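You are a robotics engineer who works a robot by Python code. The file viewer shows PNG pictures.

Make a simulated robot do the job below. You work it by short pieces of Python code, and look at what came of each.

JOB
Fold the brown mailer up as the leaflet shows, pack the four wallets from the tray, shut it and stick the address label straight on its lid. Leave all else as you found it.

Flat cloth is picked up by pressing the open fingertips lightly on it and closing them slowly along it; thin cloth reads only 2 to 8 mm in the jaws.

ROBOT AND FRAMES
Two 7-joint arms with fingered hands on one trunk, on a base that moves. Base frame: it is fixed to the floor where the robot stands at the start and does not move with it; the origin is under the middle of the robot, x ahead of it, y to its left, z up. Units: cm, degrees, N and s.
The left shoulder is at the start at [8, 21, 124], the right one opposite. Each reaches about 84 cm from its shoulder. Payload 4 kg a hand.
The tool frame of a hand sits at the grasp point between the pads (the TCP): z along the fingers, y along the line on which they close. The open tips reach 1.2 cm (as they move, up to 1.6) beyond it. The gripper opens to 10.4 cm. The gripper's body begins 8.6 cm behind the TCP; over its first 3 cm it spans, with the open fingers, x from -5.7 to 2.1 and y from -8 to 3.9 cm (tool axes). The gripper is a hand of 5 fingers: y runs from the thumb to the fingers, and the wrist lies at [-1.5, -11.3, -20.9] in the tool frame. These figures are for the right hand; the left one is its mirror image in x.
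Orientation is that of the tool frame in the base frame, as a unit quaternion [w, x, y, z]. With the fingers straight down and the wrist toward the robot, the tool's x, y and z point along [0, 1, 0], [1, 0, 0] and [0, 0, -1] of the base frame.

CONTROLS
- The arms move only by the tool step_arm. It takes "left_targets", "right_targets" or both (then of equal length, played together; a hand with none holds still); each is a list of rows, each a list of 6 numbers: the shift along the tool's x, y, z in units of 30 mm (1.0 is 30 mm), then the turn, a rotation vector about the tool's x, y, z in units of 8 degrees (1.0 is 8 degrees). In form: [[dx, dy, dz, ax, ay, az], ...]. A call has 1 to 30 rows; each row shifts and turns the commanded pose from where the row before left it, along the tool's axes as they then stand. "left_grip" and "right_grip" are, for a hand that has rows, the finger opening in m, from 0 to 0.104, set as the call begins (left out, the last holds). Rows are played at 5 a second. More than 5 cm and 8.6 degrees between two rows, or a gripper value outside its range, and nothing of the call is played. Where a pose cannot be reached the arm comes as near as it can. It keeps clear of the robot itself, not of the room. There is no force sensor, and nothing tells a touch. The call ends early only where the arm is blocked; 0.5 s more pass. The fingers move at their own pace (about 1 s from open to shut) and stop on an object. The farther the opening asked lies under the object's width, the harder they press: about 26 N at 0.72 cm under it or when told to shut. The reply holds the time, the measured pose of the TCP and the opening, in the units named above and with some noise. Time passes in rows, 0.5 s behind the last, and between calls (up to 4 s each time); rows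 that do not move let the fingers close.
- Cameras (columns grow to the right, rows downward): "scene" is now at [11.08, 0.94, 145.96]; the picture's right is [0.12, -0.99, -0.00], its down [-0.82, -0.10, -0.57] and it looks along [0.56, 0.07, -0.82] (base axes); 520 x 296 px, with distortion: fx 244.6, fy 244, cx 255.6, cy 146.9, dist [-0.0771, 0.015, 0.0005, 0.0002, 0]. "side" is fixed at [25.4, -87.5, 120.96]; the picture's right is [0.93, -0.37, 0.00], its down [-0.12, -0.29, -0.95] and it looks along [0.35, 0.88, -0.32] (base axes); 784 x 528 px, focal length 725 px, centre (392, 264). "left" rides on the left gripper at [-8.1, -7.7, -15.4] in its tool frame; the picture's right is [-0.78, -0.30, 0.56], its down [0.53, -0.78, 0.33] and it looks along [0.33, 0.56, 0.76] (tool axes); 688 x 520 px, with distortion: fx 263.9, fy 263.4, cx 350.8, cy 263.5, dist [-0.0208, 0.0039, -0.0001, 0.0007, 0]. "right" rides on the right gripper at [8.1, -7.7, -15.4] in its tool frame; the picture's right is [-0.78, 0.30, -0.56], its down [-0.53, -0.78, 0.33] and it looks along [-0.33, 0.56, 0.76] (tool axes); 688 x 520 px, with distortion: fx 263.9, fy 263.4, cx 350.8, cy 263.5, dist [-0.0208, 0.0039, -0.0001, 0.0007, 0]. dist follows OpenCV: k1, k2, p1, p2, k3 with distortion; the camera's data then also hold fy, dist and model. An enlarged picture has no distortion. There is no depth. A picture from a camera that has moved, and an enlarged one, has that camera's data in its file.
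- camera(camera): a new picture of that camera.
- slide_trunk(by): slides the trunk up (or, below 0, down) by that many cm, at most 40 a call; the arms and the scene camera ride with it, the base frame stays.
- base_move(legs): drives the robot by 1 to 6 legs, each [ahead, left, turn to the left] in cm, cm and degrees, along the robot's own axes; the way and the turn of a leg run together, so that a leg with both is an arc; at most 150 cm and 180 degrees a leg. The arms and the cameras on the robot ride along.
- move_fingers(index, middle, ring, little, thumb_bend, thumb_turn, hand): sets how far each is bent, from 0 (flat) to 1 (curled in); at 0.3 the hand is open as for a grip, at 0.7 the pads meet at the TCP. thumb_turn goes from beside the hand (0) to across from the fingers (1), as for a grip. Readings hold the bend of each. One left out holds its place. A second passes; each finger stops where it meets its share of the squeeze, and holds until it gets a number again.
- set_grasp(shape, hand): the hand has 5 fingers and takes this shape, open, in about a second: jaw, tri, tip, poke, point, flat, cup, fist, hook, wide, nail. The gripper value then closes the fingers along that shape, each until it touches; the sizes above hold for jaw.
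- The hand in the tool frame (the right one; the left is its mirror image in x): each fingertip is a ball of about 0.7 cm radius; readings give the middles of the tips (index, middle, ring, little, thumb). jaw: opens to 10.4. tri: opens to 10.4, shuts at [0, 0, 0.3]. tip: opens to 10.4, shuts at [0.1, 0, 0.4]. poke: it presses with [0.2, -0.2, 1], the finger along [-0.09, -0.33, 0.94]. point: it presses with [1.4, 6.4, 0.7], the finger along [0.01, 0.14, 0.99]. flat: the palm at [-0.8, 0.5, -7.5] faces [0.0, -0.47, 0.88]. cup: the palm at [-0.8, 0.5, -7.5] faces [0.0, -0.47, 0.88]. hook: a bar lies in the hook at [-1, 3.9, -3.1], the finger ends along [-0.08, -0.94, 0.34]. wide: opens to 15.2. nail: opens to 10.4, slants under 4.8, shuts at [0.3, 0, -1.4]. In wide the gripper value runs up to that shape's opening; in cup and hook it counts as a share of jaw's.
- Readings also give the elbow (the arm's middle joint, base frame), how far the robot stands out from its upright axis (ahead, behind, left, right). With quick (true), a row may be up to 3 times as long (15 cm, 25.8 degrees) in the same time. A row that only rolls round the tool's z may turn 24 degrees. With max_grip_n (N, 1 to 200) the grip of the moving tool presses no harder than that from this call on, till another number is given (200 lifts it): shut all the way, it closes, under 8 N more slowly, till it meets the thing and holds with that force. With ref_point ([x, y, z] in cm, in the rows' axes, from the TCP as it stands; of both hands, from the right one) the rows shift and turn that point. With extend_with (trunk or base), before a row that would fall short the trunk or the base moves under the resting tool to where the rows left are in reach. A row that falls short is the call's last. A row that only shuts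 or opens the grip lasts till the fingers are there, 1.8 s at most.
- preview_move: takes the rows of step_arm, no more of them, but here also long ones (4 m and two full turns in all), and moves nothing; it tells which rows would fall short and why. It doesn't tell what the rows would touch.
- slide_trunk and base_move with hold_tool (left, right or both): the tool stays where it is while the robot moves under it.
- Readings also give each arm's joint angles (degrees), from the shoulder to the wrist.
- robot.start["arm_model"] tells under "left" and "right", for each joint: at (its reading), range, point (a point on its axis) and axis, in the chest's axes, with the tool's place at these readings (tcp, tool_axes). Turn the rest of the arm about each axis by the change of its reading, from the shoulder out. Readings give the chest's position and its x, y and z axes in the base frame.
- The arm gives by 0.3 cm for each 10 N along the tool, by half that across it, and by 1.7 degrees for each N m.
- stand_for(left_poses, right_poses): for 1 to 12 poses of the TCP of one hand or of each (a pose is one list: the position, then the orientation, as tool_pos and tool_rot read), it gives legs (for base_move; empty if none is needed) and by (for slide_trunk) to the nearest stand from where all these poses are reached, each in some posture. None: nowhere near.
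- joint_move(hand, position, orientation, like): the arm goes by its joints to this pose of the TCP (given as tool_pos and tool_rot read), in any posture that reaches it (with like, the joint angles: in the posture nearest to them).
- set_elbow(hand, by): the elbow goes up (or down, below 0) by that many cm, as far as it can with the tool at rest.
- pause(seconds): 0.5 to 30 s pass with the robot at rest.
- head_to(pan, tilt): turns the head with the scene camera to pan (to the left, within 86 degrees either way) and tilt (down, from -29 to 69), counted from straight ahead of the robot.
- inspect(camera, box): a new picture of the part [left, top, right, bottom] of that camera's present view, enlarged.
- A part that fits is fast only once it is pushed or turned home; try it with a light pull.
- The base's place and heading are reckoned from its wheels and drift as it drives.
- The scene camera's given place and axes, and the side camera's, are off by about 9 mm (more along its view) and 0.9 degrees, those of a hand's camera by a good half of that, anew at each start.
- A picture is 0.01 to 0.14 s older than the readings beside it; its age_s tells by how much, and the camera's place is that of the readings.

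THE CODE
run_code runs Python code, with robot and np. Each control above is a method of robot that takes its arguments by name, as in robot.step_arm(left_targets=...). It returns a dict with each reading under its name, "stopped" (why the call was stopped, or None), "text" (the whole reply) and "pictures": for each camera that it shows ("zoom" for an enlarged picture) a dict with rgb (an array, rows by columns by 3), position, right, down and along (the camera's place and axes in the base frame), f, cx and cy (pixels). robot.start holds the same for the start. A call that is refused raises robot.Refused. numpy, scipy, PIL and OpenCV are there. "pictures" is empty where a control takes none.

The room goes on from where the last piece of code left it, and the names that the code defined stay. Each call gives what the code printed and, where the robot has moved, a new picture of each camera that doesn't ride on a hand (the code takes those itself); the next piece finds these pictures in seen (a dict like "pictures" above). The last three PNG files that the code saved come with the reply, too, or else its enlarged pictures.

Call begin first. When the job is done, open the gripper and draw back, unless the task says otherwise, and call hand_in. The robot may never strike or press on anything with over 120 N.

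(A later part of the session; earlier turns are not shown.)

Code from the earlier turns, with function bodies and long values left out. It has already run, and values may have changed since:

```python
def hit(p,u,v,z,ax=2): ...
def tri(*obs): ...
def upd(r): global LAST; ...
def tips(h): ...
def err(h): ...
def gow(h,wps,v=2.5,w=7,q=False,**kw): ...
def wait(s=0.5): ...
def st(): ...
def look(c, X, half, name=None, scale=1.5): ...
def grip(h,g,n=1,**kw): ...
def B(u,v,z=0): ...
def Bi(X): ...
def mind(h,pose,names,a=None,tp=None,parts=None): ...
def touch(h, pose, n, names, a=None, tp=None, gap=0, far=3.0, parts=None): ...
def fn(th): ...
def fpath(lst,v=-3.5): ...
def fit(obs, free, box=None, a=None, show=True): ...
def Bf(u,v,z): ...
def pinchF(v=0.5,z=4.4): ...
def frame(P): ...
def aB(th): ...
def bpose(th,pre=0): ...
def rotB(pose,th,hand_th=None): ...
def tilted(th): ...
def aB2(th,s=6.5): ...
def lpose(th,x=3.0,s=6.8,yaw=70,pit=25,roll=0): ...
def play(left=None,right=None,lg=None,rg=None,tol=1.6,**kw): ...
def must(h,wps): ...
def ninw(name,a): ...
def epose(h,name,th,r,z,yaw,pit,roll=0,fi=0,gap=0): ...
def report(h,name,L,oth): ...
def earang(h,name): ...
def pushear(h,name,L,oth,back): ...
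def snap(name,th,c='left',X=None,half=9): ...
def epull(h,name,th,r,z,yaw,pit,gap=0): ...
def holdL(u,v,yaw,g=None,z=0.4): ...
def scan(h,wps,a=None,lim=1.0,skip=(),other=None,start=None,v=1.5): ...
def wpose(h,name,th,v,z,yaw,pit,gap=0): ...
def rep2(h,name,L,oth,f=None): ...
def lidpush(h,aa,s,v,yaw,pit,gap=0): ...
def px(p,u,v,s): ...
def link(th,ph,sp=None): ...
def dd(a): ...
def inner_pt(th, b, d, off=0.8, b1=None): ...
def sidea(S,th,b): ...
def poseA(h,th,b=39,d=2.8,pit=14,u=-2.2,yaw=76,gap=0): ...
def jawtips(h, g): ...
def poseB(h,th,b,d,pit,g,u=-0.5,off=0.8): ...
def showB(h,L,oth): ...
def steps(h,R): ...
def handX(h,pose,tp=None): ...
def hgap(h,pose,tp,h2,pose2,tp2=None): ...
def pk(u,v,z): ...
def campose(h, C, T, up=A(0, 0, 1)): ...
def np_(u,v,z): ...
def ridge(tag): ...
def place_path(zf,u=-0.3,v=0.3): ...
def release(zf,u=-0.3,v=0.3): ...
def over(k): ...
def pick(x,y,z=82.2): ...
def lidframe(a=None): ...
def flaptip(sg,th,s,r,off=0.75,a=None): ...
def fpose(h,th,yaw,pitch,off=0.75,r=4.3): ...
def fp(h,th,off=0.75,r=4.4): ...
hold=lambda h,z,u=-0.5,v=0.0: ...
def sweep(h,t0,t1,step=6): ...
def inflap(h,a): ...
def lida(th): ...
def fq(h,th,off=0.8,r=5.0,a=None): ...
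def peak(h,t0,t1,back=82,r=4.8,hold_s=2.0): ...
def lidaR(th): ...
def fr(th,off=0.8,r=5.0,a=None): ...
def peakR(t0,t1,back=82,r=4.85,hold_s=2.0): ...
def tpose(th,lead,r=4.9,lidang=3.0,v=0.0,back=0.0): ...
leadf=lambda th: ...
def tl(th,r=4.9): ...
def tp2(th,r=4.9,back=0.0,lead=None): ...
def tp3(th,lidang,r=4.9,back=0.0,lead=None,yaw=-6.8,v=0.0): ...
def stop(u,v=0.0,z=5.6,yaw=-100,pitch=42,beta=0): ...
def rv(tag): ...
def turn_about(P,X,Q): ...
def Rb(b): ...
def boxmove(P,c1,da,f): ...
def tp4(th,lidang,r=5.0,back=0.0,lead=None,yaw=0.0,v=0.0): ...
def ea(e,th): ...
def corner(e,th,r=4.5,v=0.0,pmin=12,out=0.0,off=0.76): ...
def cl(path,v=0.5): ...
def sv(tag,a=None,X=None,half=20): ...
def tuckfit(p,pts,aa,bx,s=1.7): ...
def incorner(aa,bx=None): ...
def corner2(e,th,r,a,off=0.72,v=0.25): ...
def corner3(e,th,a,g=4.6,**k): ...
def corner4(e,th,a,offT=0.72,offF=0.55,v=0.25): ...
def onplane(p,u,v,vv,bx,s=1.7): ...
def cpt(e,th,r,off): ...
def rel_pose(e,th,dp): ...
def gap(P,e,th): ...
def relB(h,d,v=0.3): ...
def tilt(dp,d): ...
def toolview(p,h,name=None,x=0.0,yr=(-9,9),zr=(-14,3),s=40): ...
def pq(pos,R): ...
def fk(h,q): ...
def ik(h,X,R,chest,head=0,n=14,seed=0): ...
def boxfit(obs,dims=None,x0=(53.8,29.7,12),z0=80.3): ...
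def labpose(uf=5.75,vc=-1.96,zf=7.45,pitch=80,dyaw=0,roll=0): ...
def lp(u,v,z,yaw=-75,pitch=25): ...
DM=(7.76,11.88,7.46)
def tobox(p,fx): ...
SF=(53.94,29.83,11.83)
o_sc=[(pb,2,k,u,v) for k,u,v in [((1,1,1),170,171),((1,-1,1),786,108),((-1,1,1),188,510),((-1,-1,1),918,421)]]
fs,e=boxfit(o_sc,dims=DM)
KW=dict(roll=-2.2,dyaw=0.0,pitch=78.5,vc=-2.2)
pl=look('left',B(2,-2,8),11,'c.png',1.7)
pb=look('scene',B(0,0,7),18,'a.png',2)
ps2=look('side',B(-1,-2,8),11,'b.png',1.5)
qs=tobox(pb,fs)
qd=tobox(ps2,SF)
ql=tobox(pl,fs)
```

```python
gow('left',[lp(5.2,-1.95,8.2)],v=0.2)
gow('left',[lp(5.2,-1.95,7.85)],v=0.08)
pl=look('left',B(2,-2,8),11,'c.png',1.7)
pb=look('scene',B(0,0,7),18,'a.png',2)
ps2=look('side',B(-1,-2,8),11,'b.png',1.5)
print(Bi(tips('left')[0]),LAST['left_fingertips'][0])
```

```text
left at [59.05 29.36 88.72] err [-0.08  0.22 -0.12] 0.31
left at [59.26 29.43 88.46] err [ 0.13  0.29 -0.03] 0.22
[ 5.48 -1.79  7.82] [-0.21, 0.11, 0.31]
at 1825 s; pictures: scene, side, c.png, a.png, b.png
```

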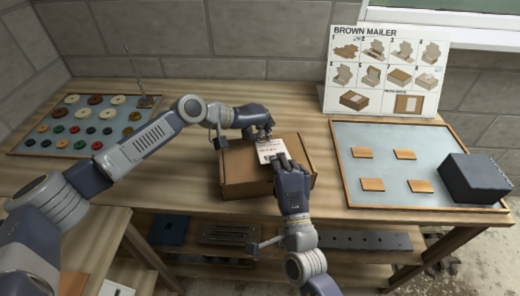

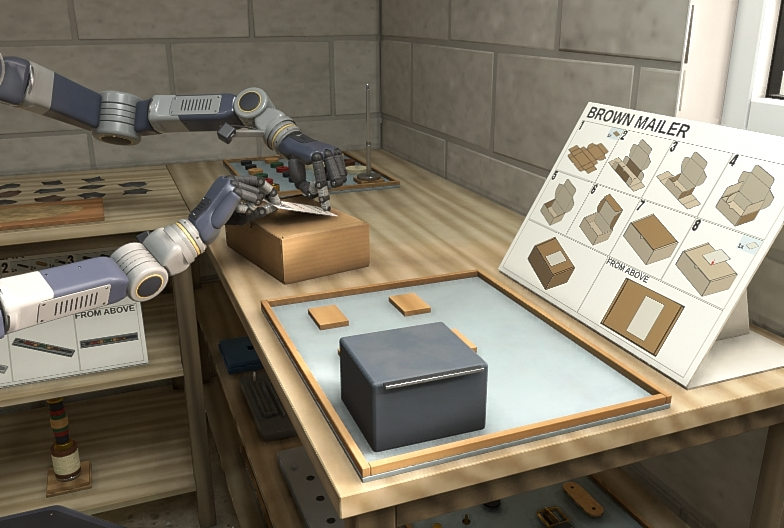

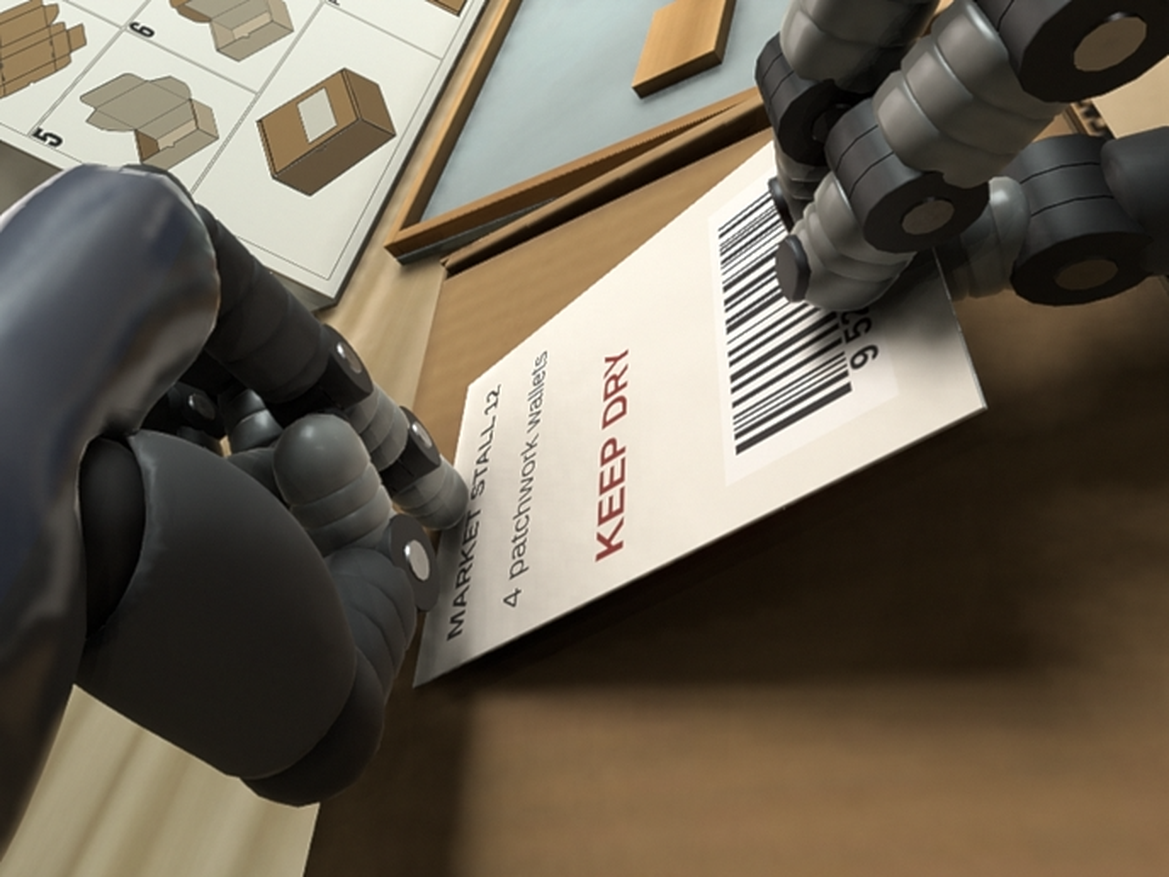

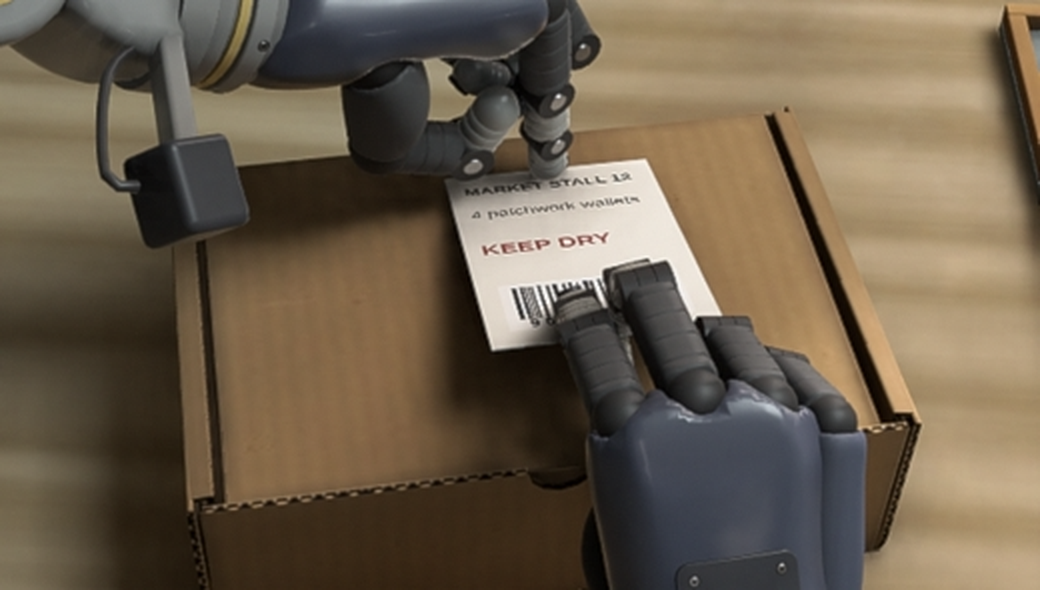

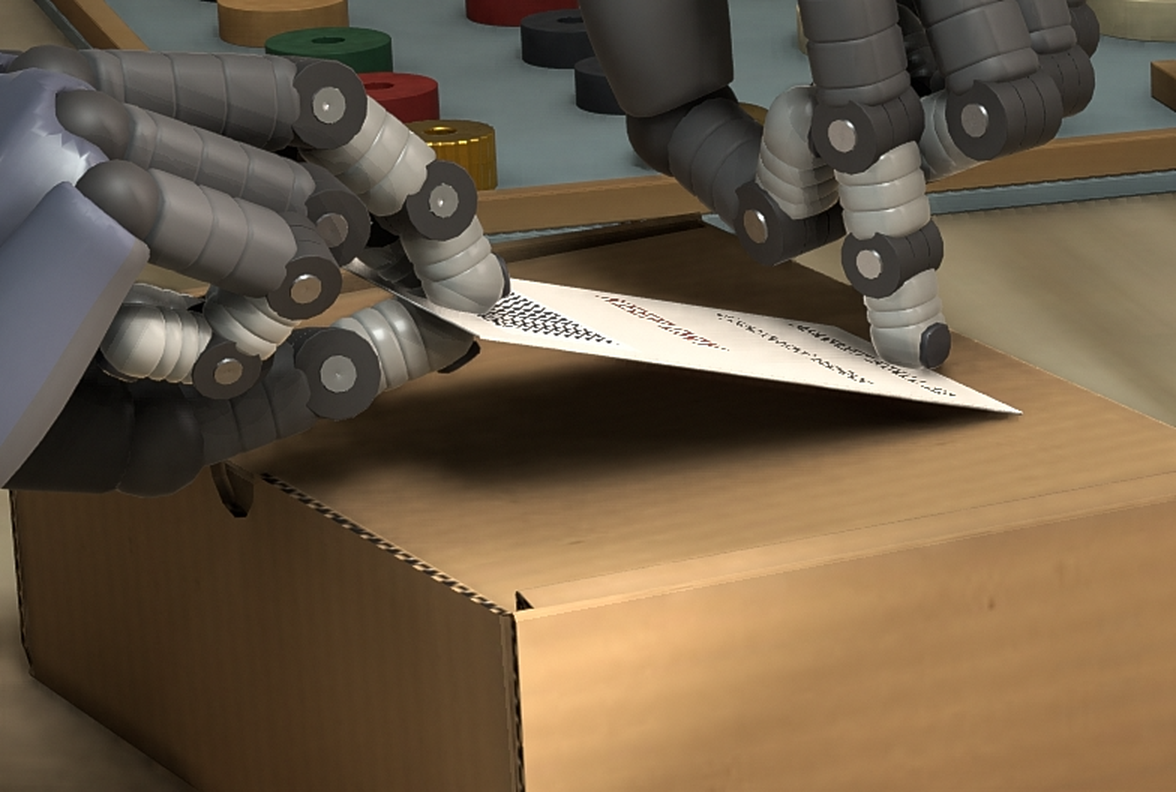

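```python
grip('right',0.7,4)
pl=look('left',B(0,-2,8),13,'c.png',1.7)
pb=look('scene',B(0,0,7),18,'a.png',2)
ps2=look('side',B(-1,-2,8),11,'b.png',1.5)
print(LAST['right_fingertips'],LAST['right_grip_width'],err('right'))
```

```text
[[0.87, 0.96, 0.33], [-0.84, 0.82, 0.33], [-2.49, -0.32, -6.61], [-3.75, -0.48, -7.12], [-0.01, -1.01, 0.21]] 0.71 (array([-0.05,  0.03, -0.06]), np.float64(0.07))
at 1827 s; pictures: scene, side, c.png, a.png, b.png
```

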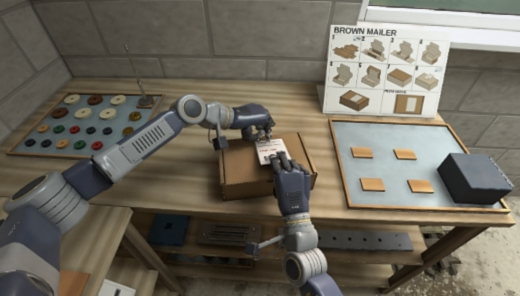

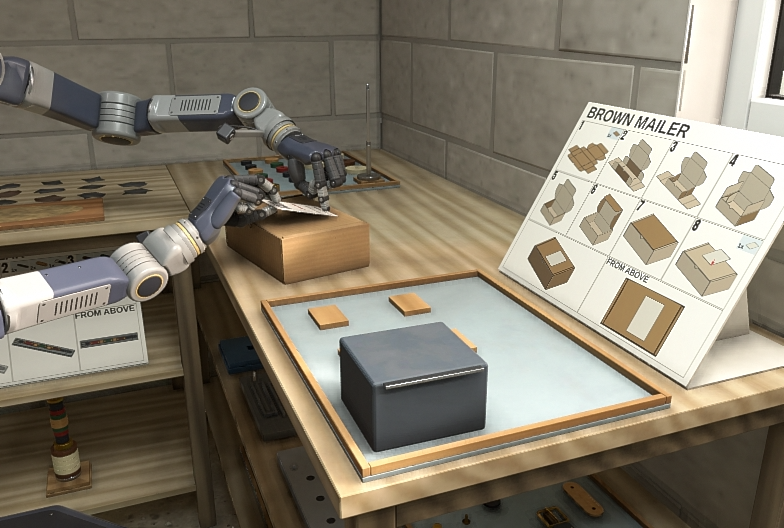

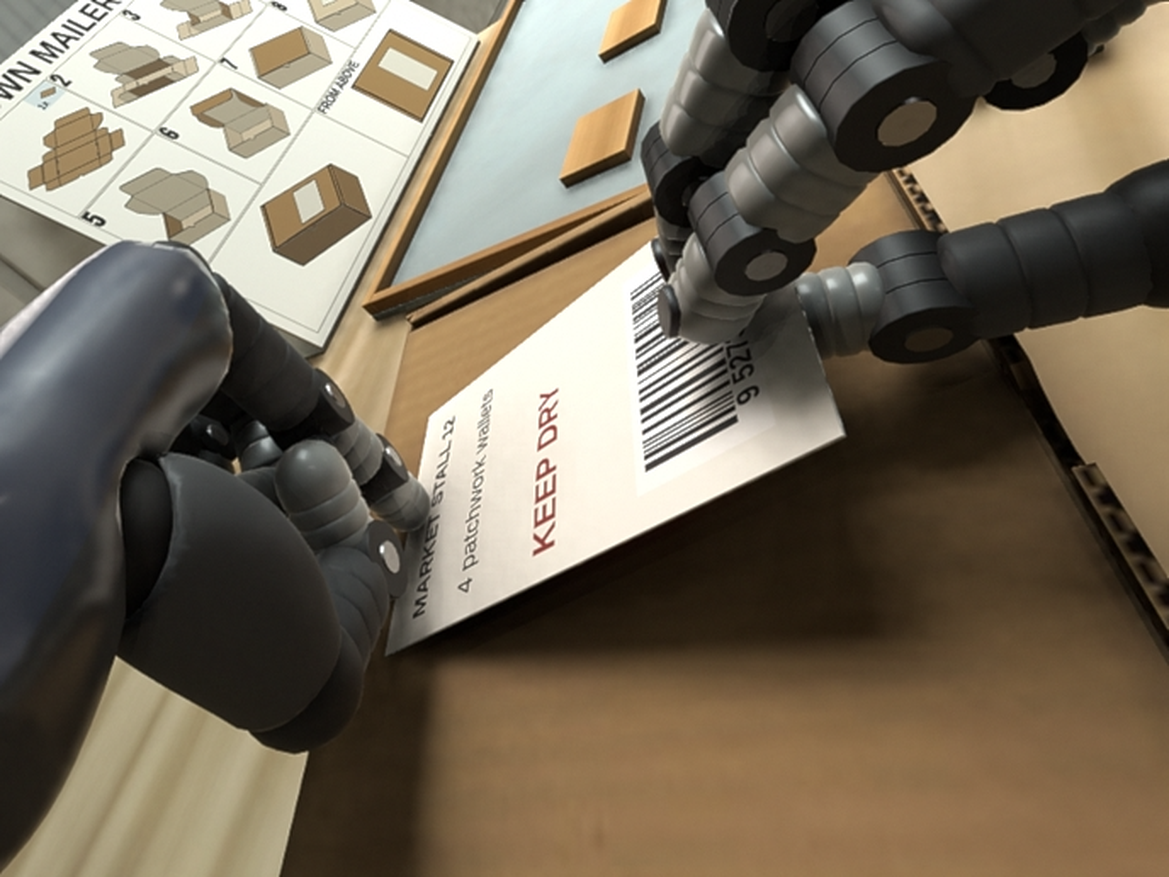

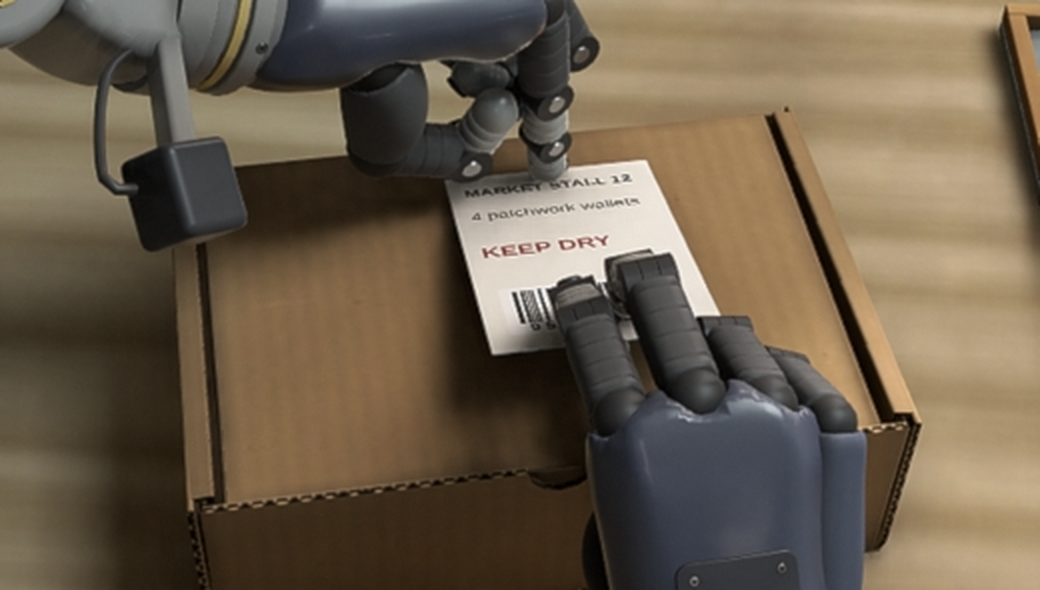

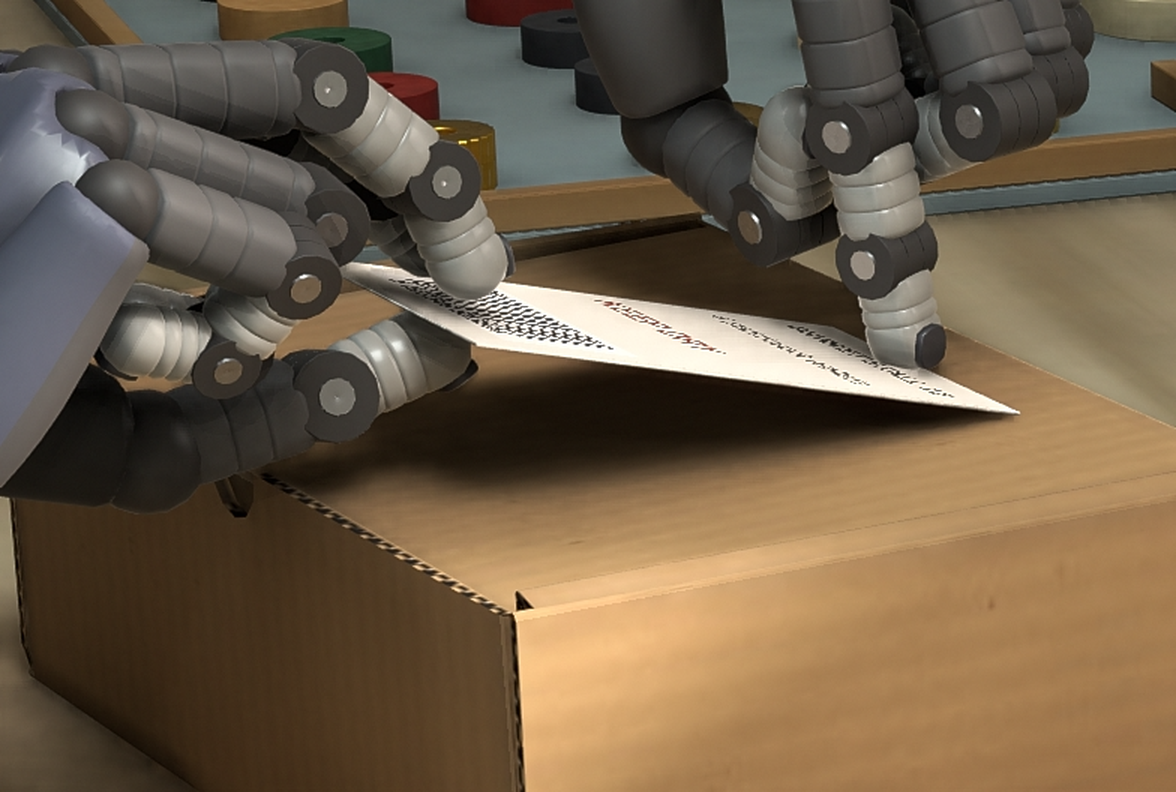

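```python
relB('right',[-0.7,0,0],v=0.1)
pb=look('scene',B(0,0,7),18,'a.png',2)
ps2=look('side',B(-1,-2,8),11,'b.png',1.5)
print(LAST['right_joint angles'],err('right'))
```

```text
[-11.6, -7.3, -15.4, 95.3, -155.6, -30.8, 148.2] (array([-0.08, -0.02, -0.14]), np.float64(0.12))
at 1829 s; pictures: scene, side, a.png, b.png
```

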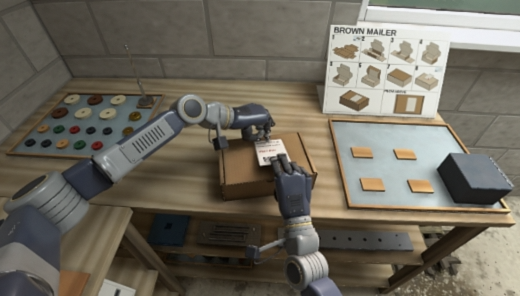

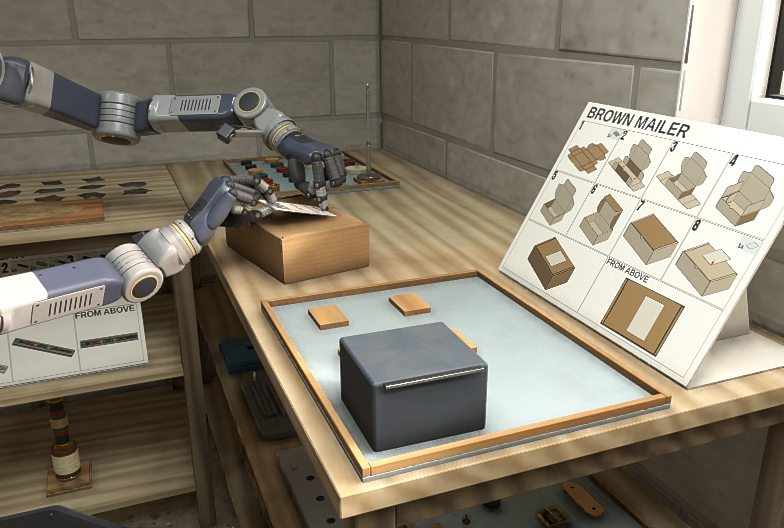

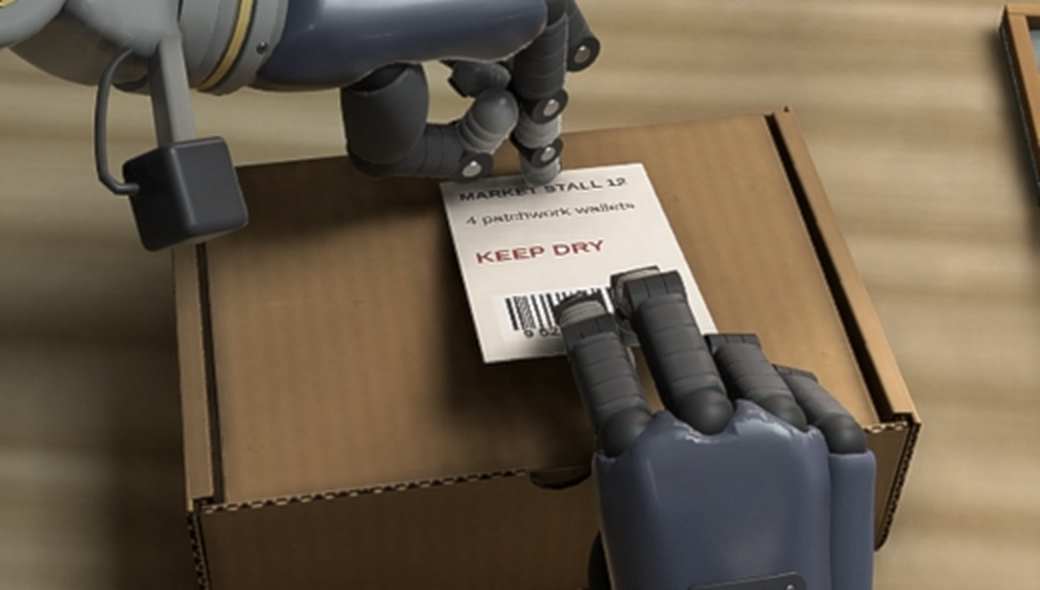

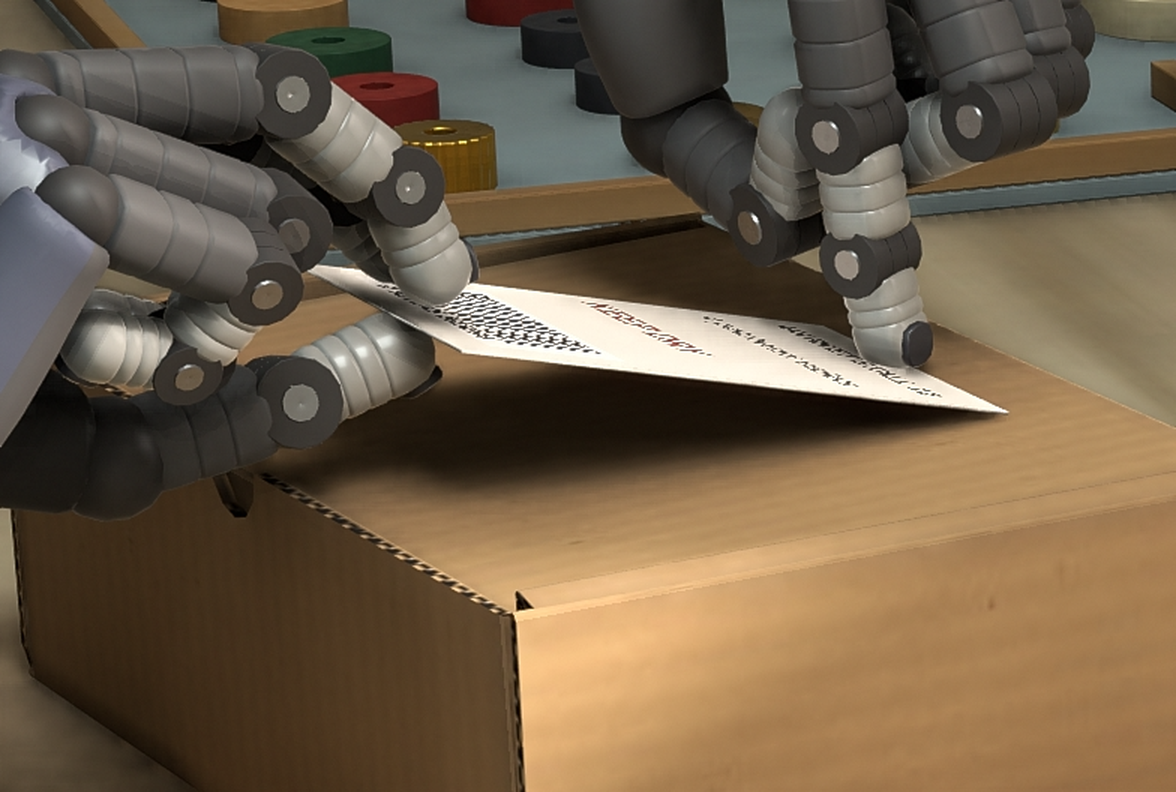

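```python
print(LAST['left_fingertips'][0],err('left'))
relB('left',[0.3,-0.1,0],v=0.08)
wait(0.5)
pl=look('left',B(0,-2,8),13,'c.png',1.7)
pb=look('scene',B(0,0,7),18,'a.png',2)
ps2=look('side',B(-1,-2,8),11,'b.png',1.5)
print(LAST['left_fingertips'][0],err('left'))
```

```text
[-0.2, -0.18, 0.15] (array([-0.04,  0.24, -0.05]), np.float64(0.22))
[-0.22, 0.05, 0.31] (array([0.04, 0.2 , 0.1 ]), np.float64(0.22))
at 1831 s; pictures: scene, side, c.png, a.png, b.png
```

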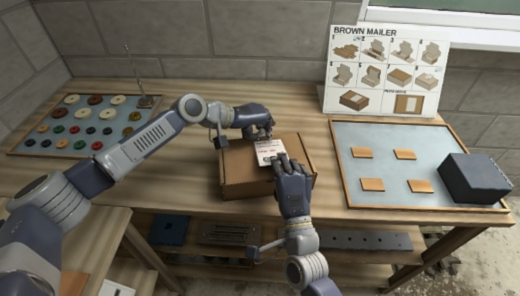

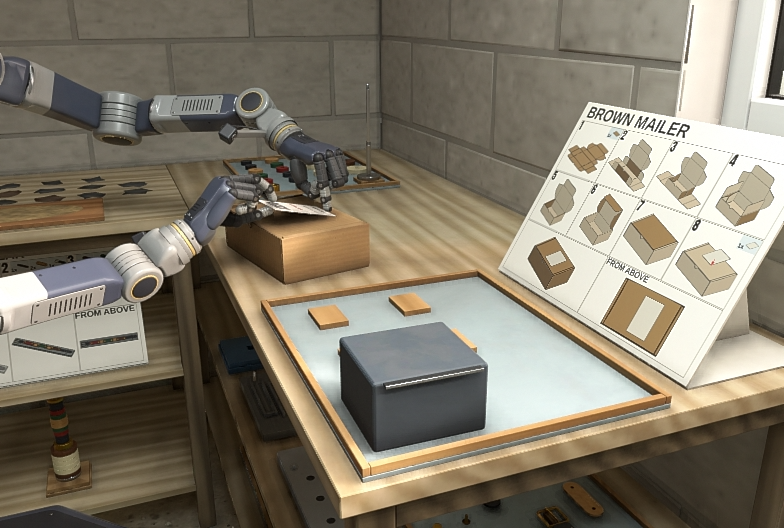

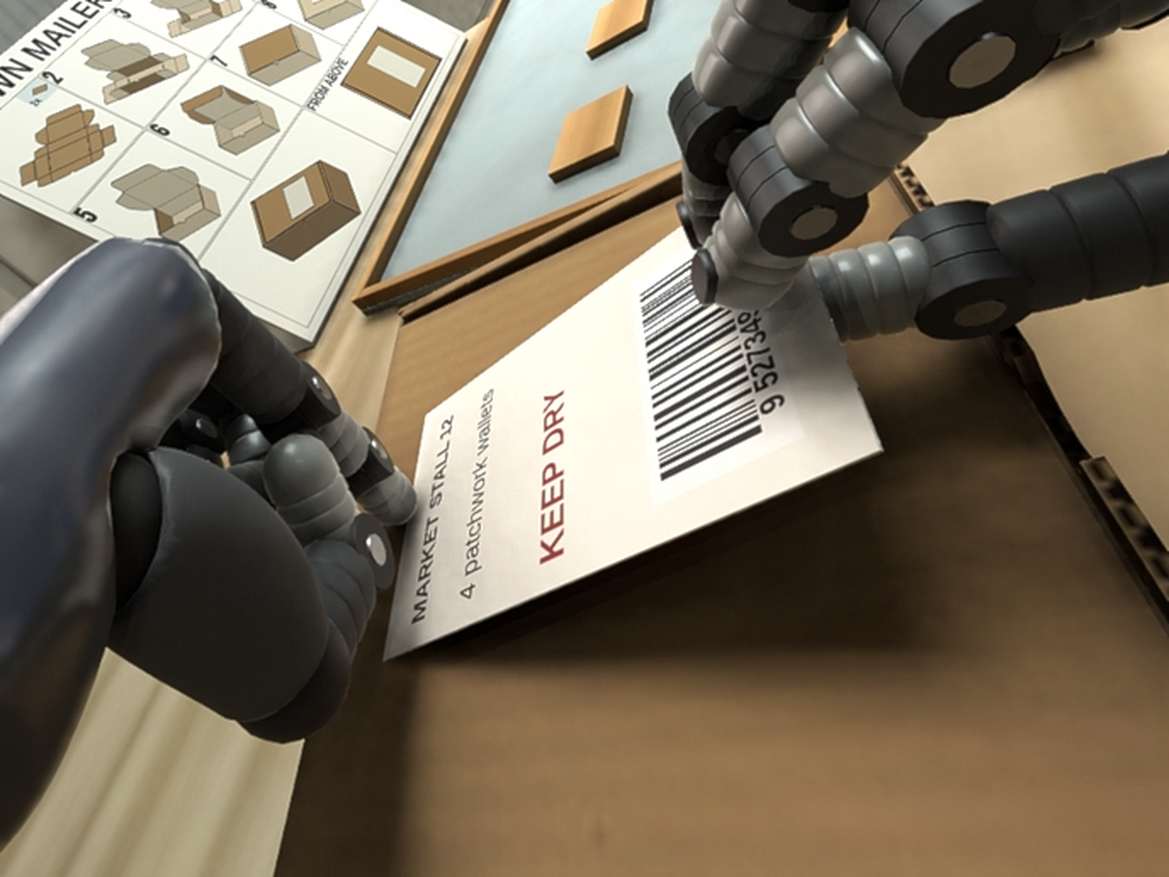

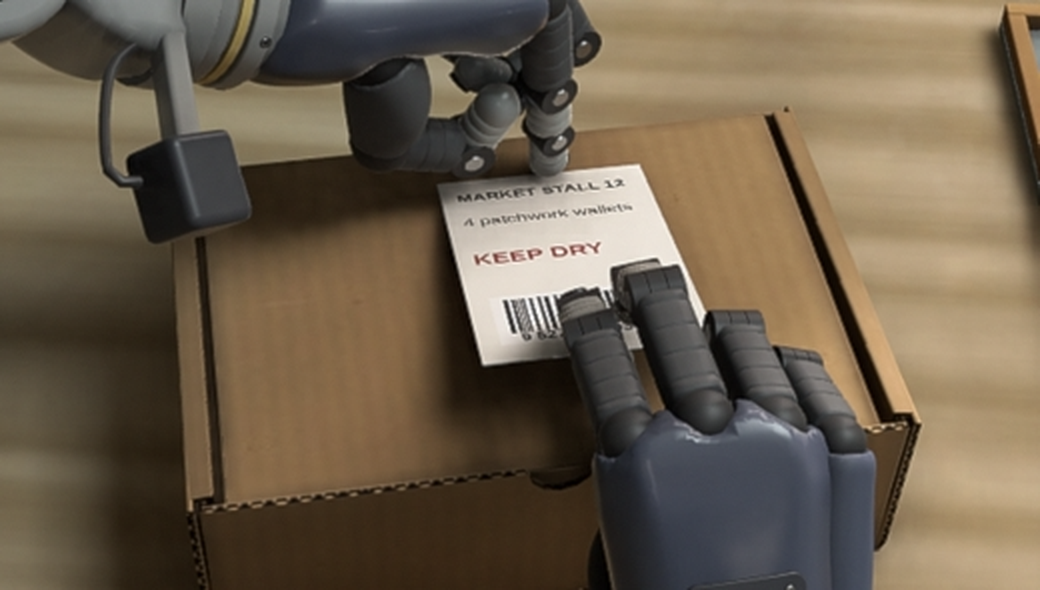

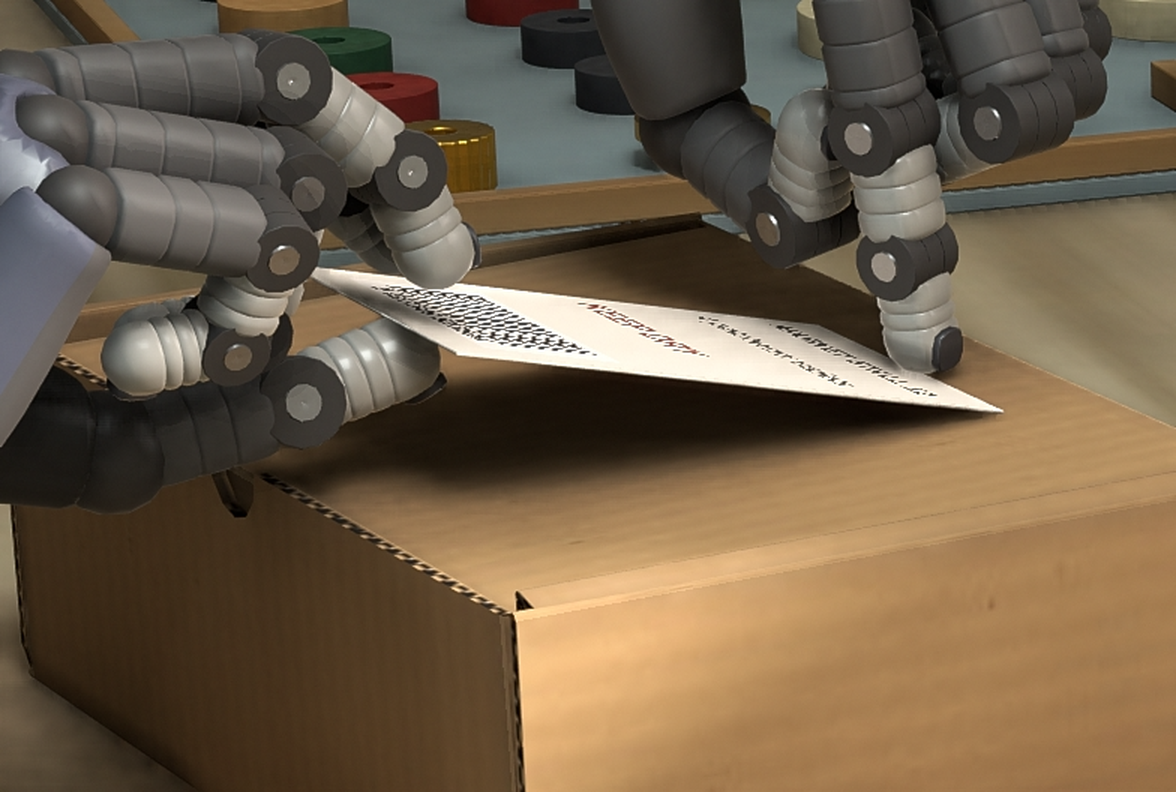

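```python
relB('left',[0,0,0.8],v=0.2)
relB('right',[0.3,0,0],v=0.1)
print(LAST['right_fingertips'],LAST['right_grip_width'])
relB('right',[0,0,-0.1],v=0.1)
grip('right',0,8,max_grip_n=8)
print(LAST['right_fingertips'],LAST['right_grip_width'])
pl=look('left',B(0,-2,8),13,'c.png',1.7)
pb=look('scene',B(0,0,7),18,'a.png',2)
ps2=look('side',B(-1,-2,8),11,'b.png',1.5)
```

```text
[[0.88, 1.08, 0.27], [-0.81, 1.09, 0.37], [-2.5, -0.62, -5.65], [-3.58, -0.78, -6.2], [-0.03, -1.11, 0.34]] 0.77
[[0.9, 0.77, 0.35], [-0.8, 0.52, 0.32], [-2.5, -0.67, -6.39], [-3.61, -0.69, -7.0], [0.03, -0.48, 0.29]] 0.02
at 1835 s; pictures: scene, side, c.png, a.png, b.png
```

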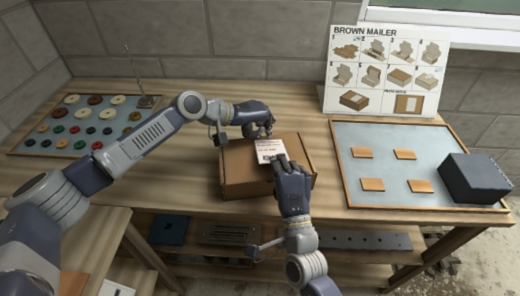

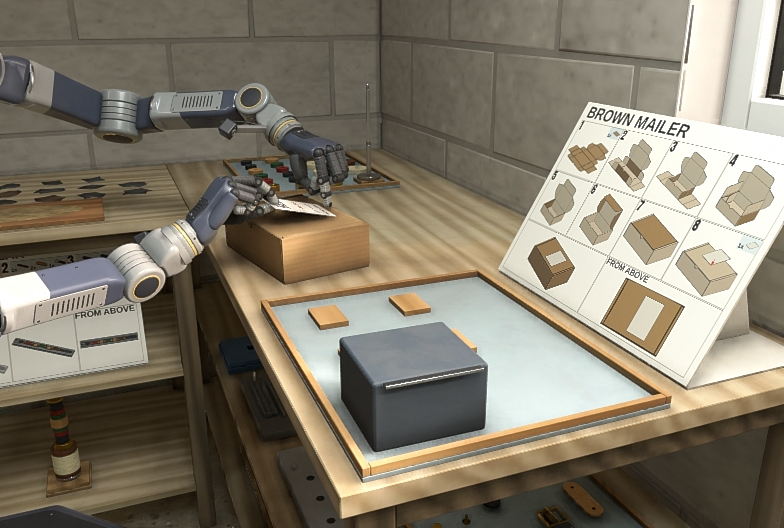

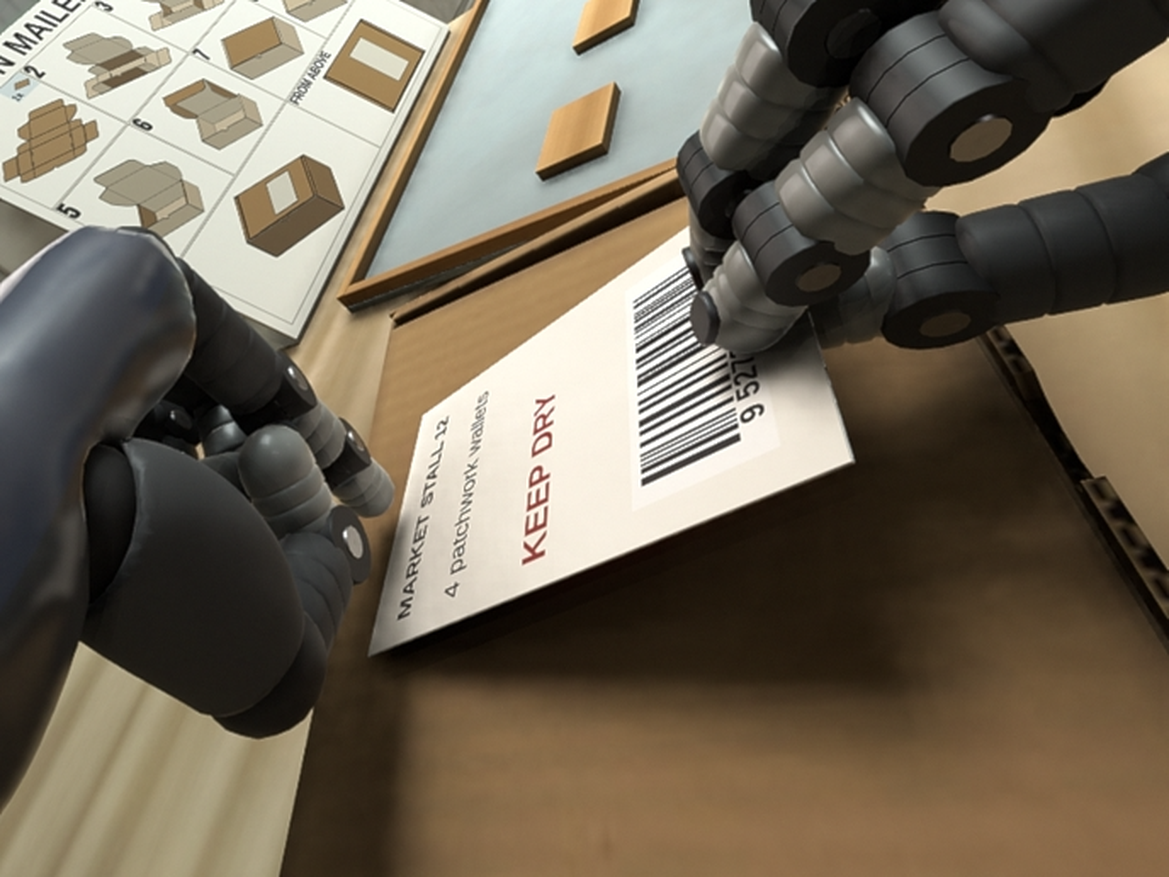

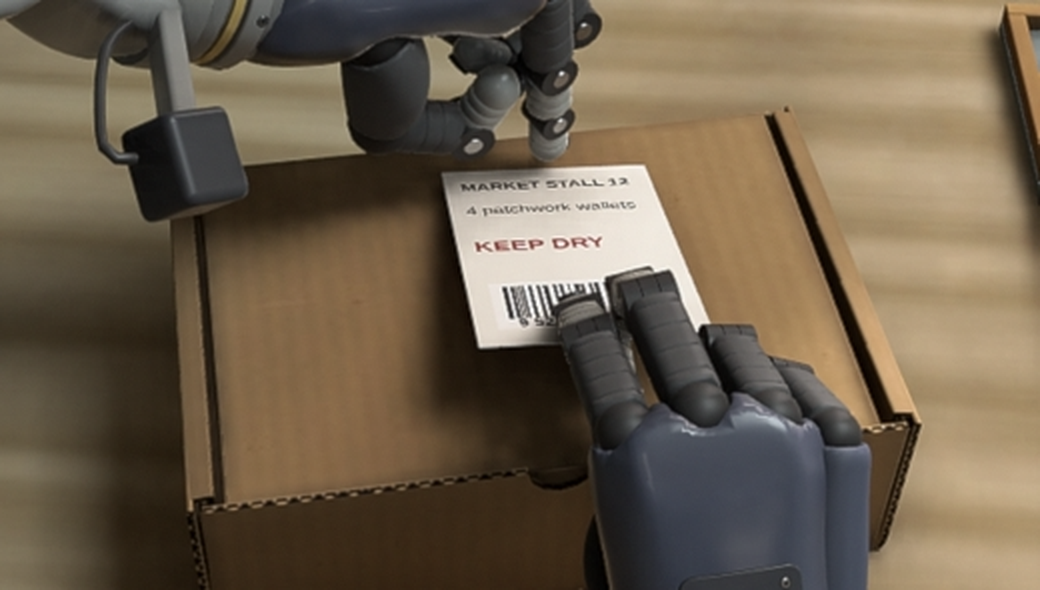

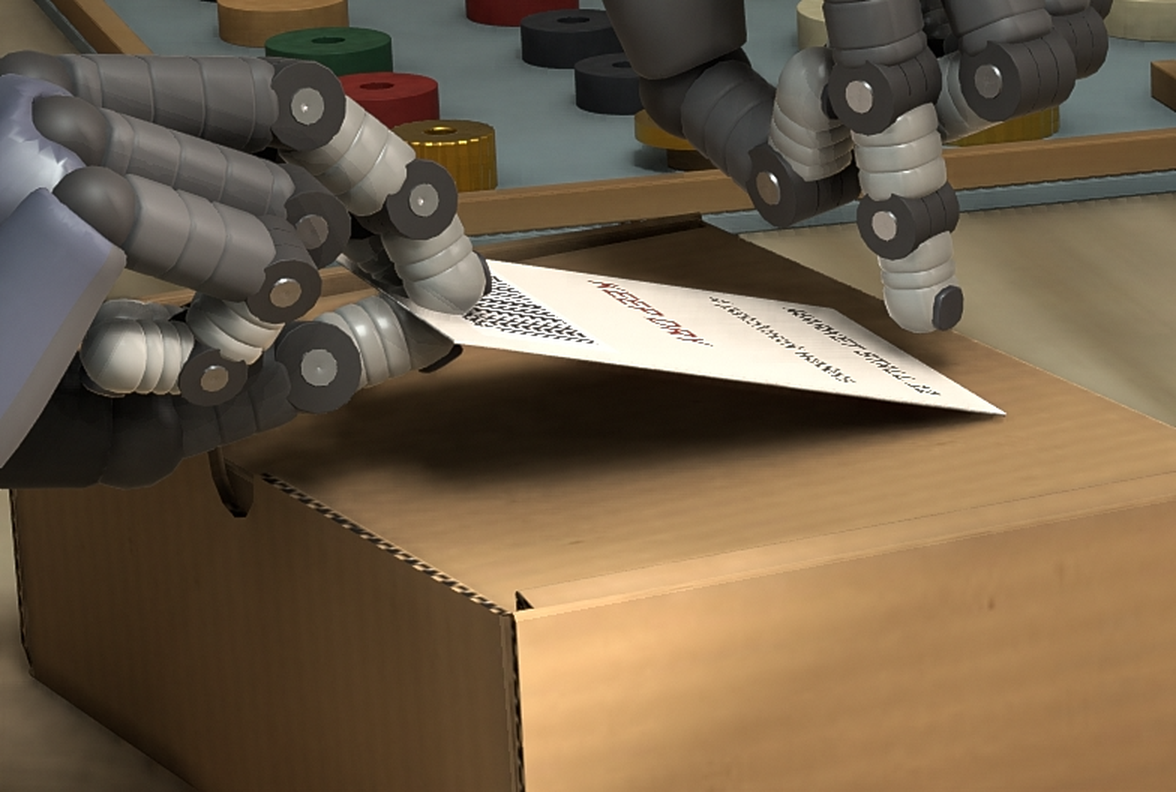

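```python
relB('right',[0,0,0.7],v=0.15)
wait(1.5)
print(LAST['right_fingertips'],LAST['right_grip_width'])
pl=look('left',B(0,-2,8),13,'c.png',1.7)
pb=look('scene',B(0,0,7),18,'a.png',2)
ps2=look('side',B(-1,-2,8),11,'b.png',1.5)
```

```text
[[0.9, 0.77, 0.35], [-0.8, 0.52, 0.32], [-2.55, -0.56, -6.6], [-3.73, -0.45, -7.09], [0.03, -0.48, 0.29]] 0.02
at 1838 s; pictures: scene, side, c.png, a.png, b.png
```

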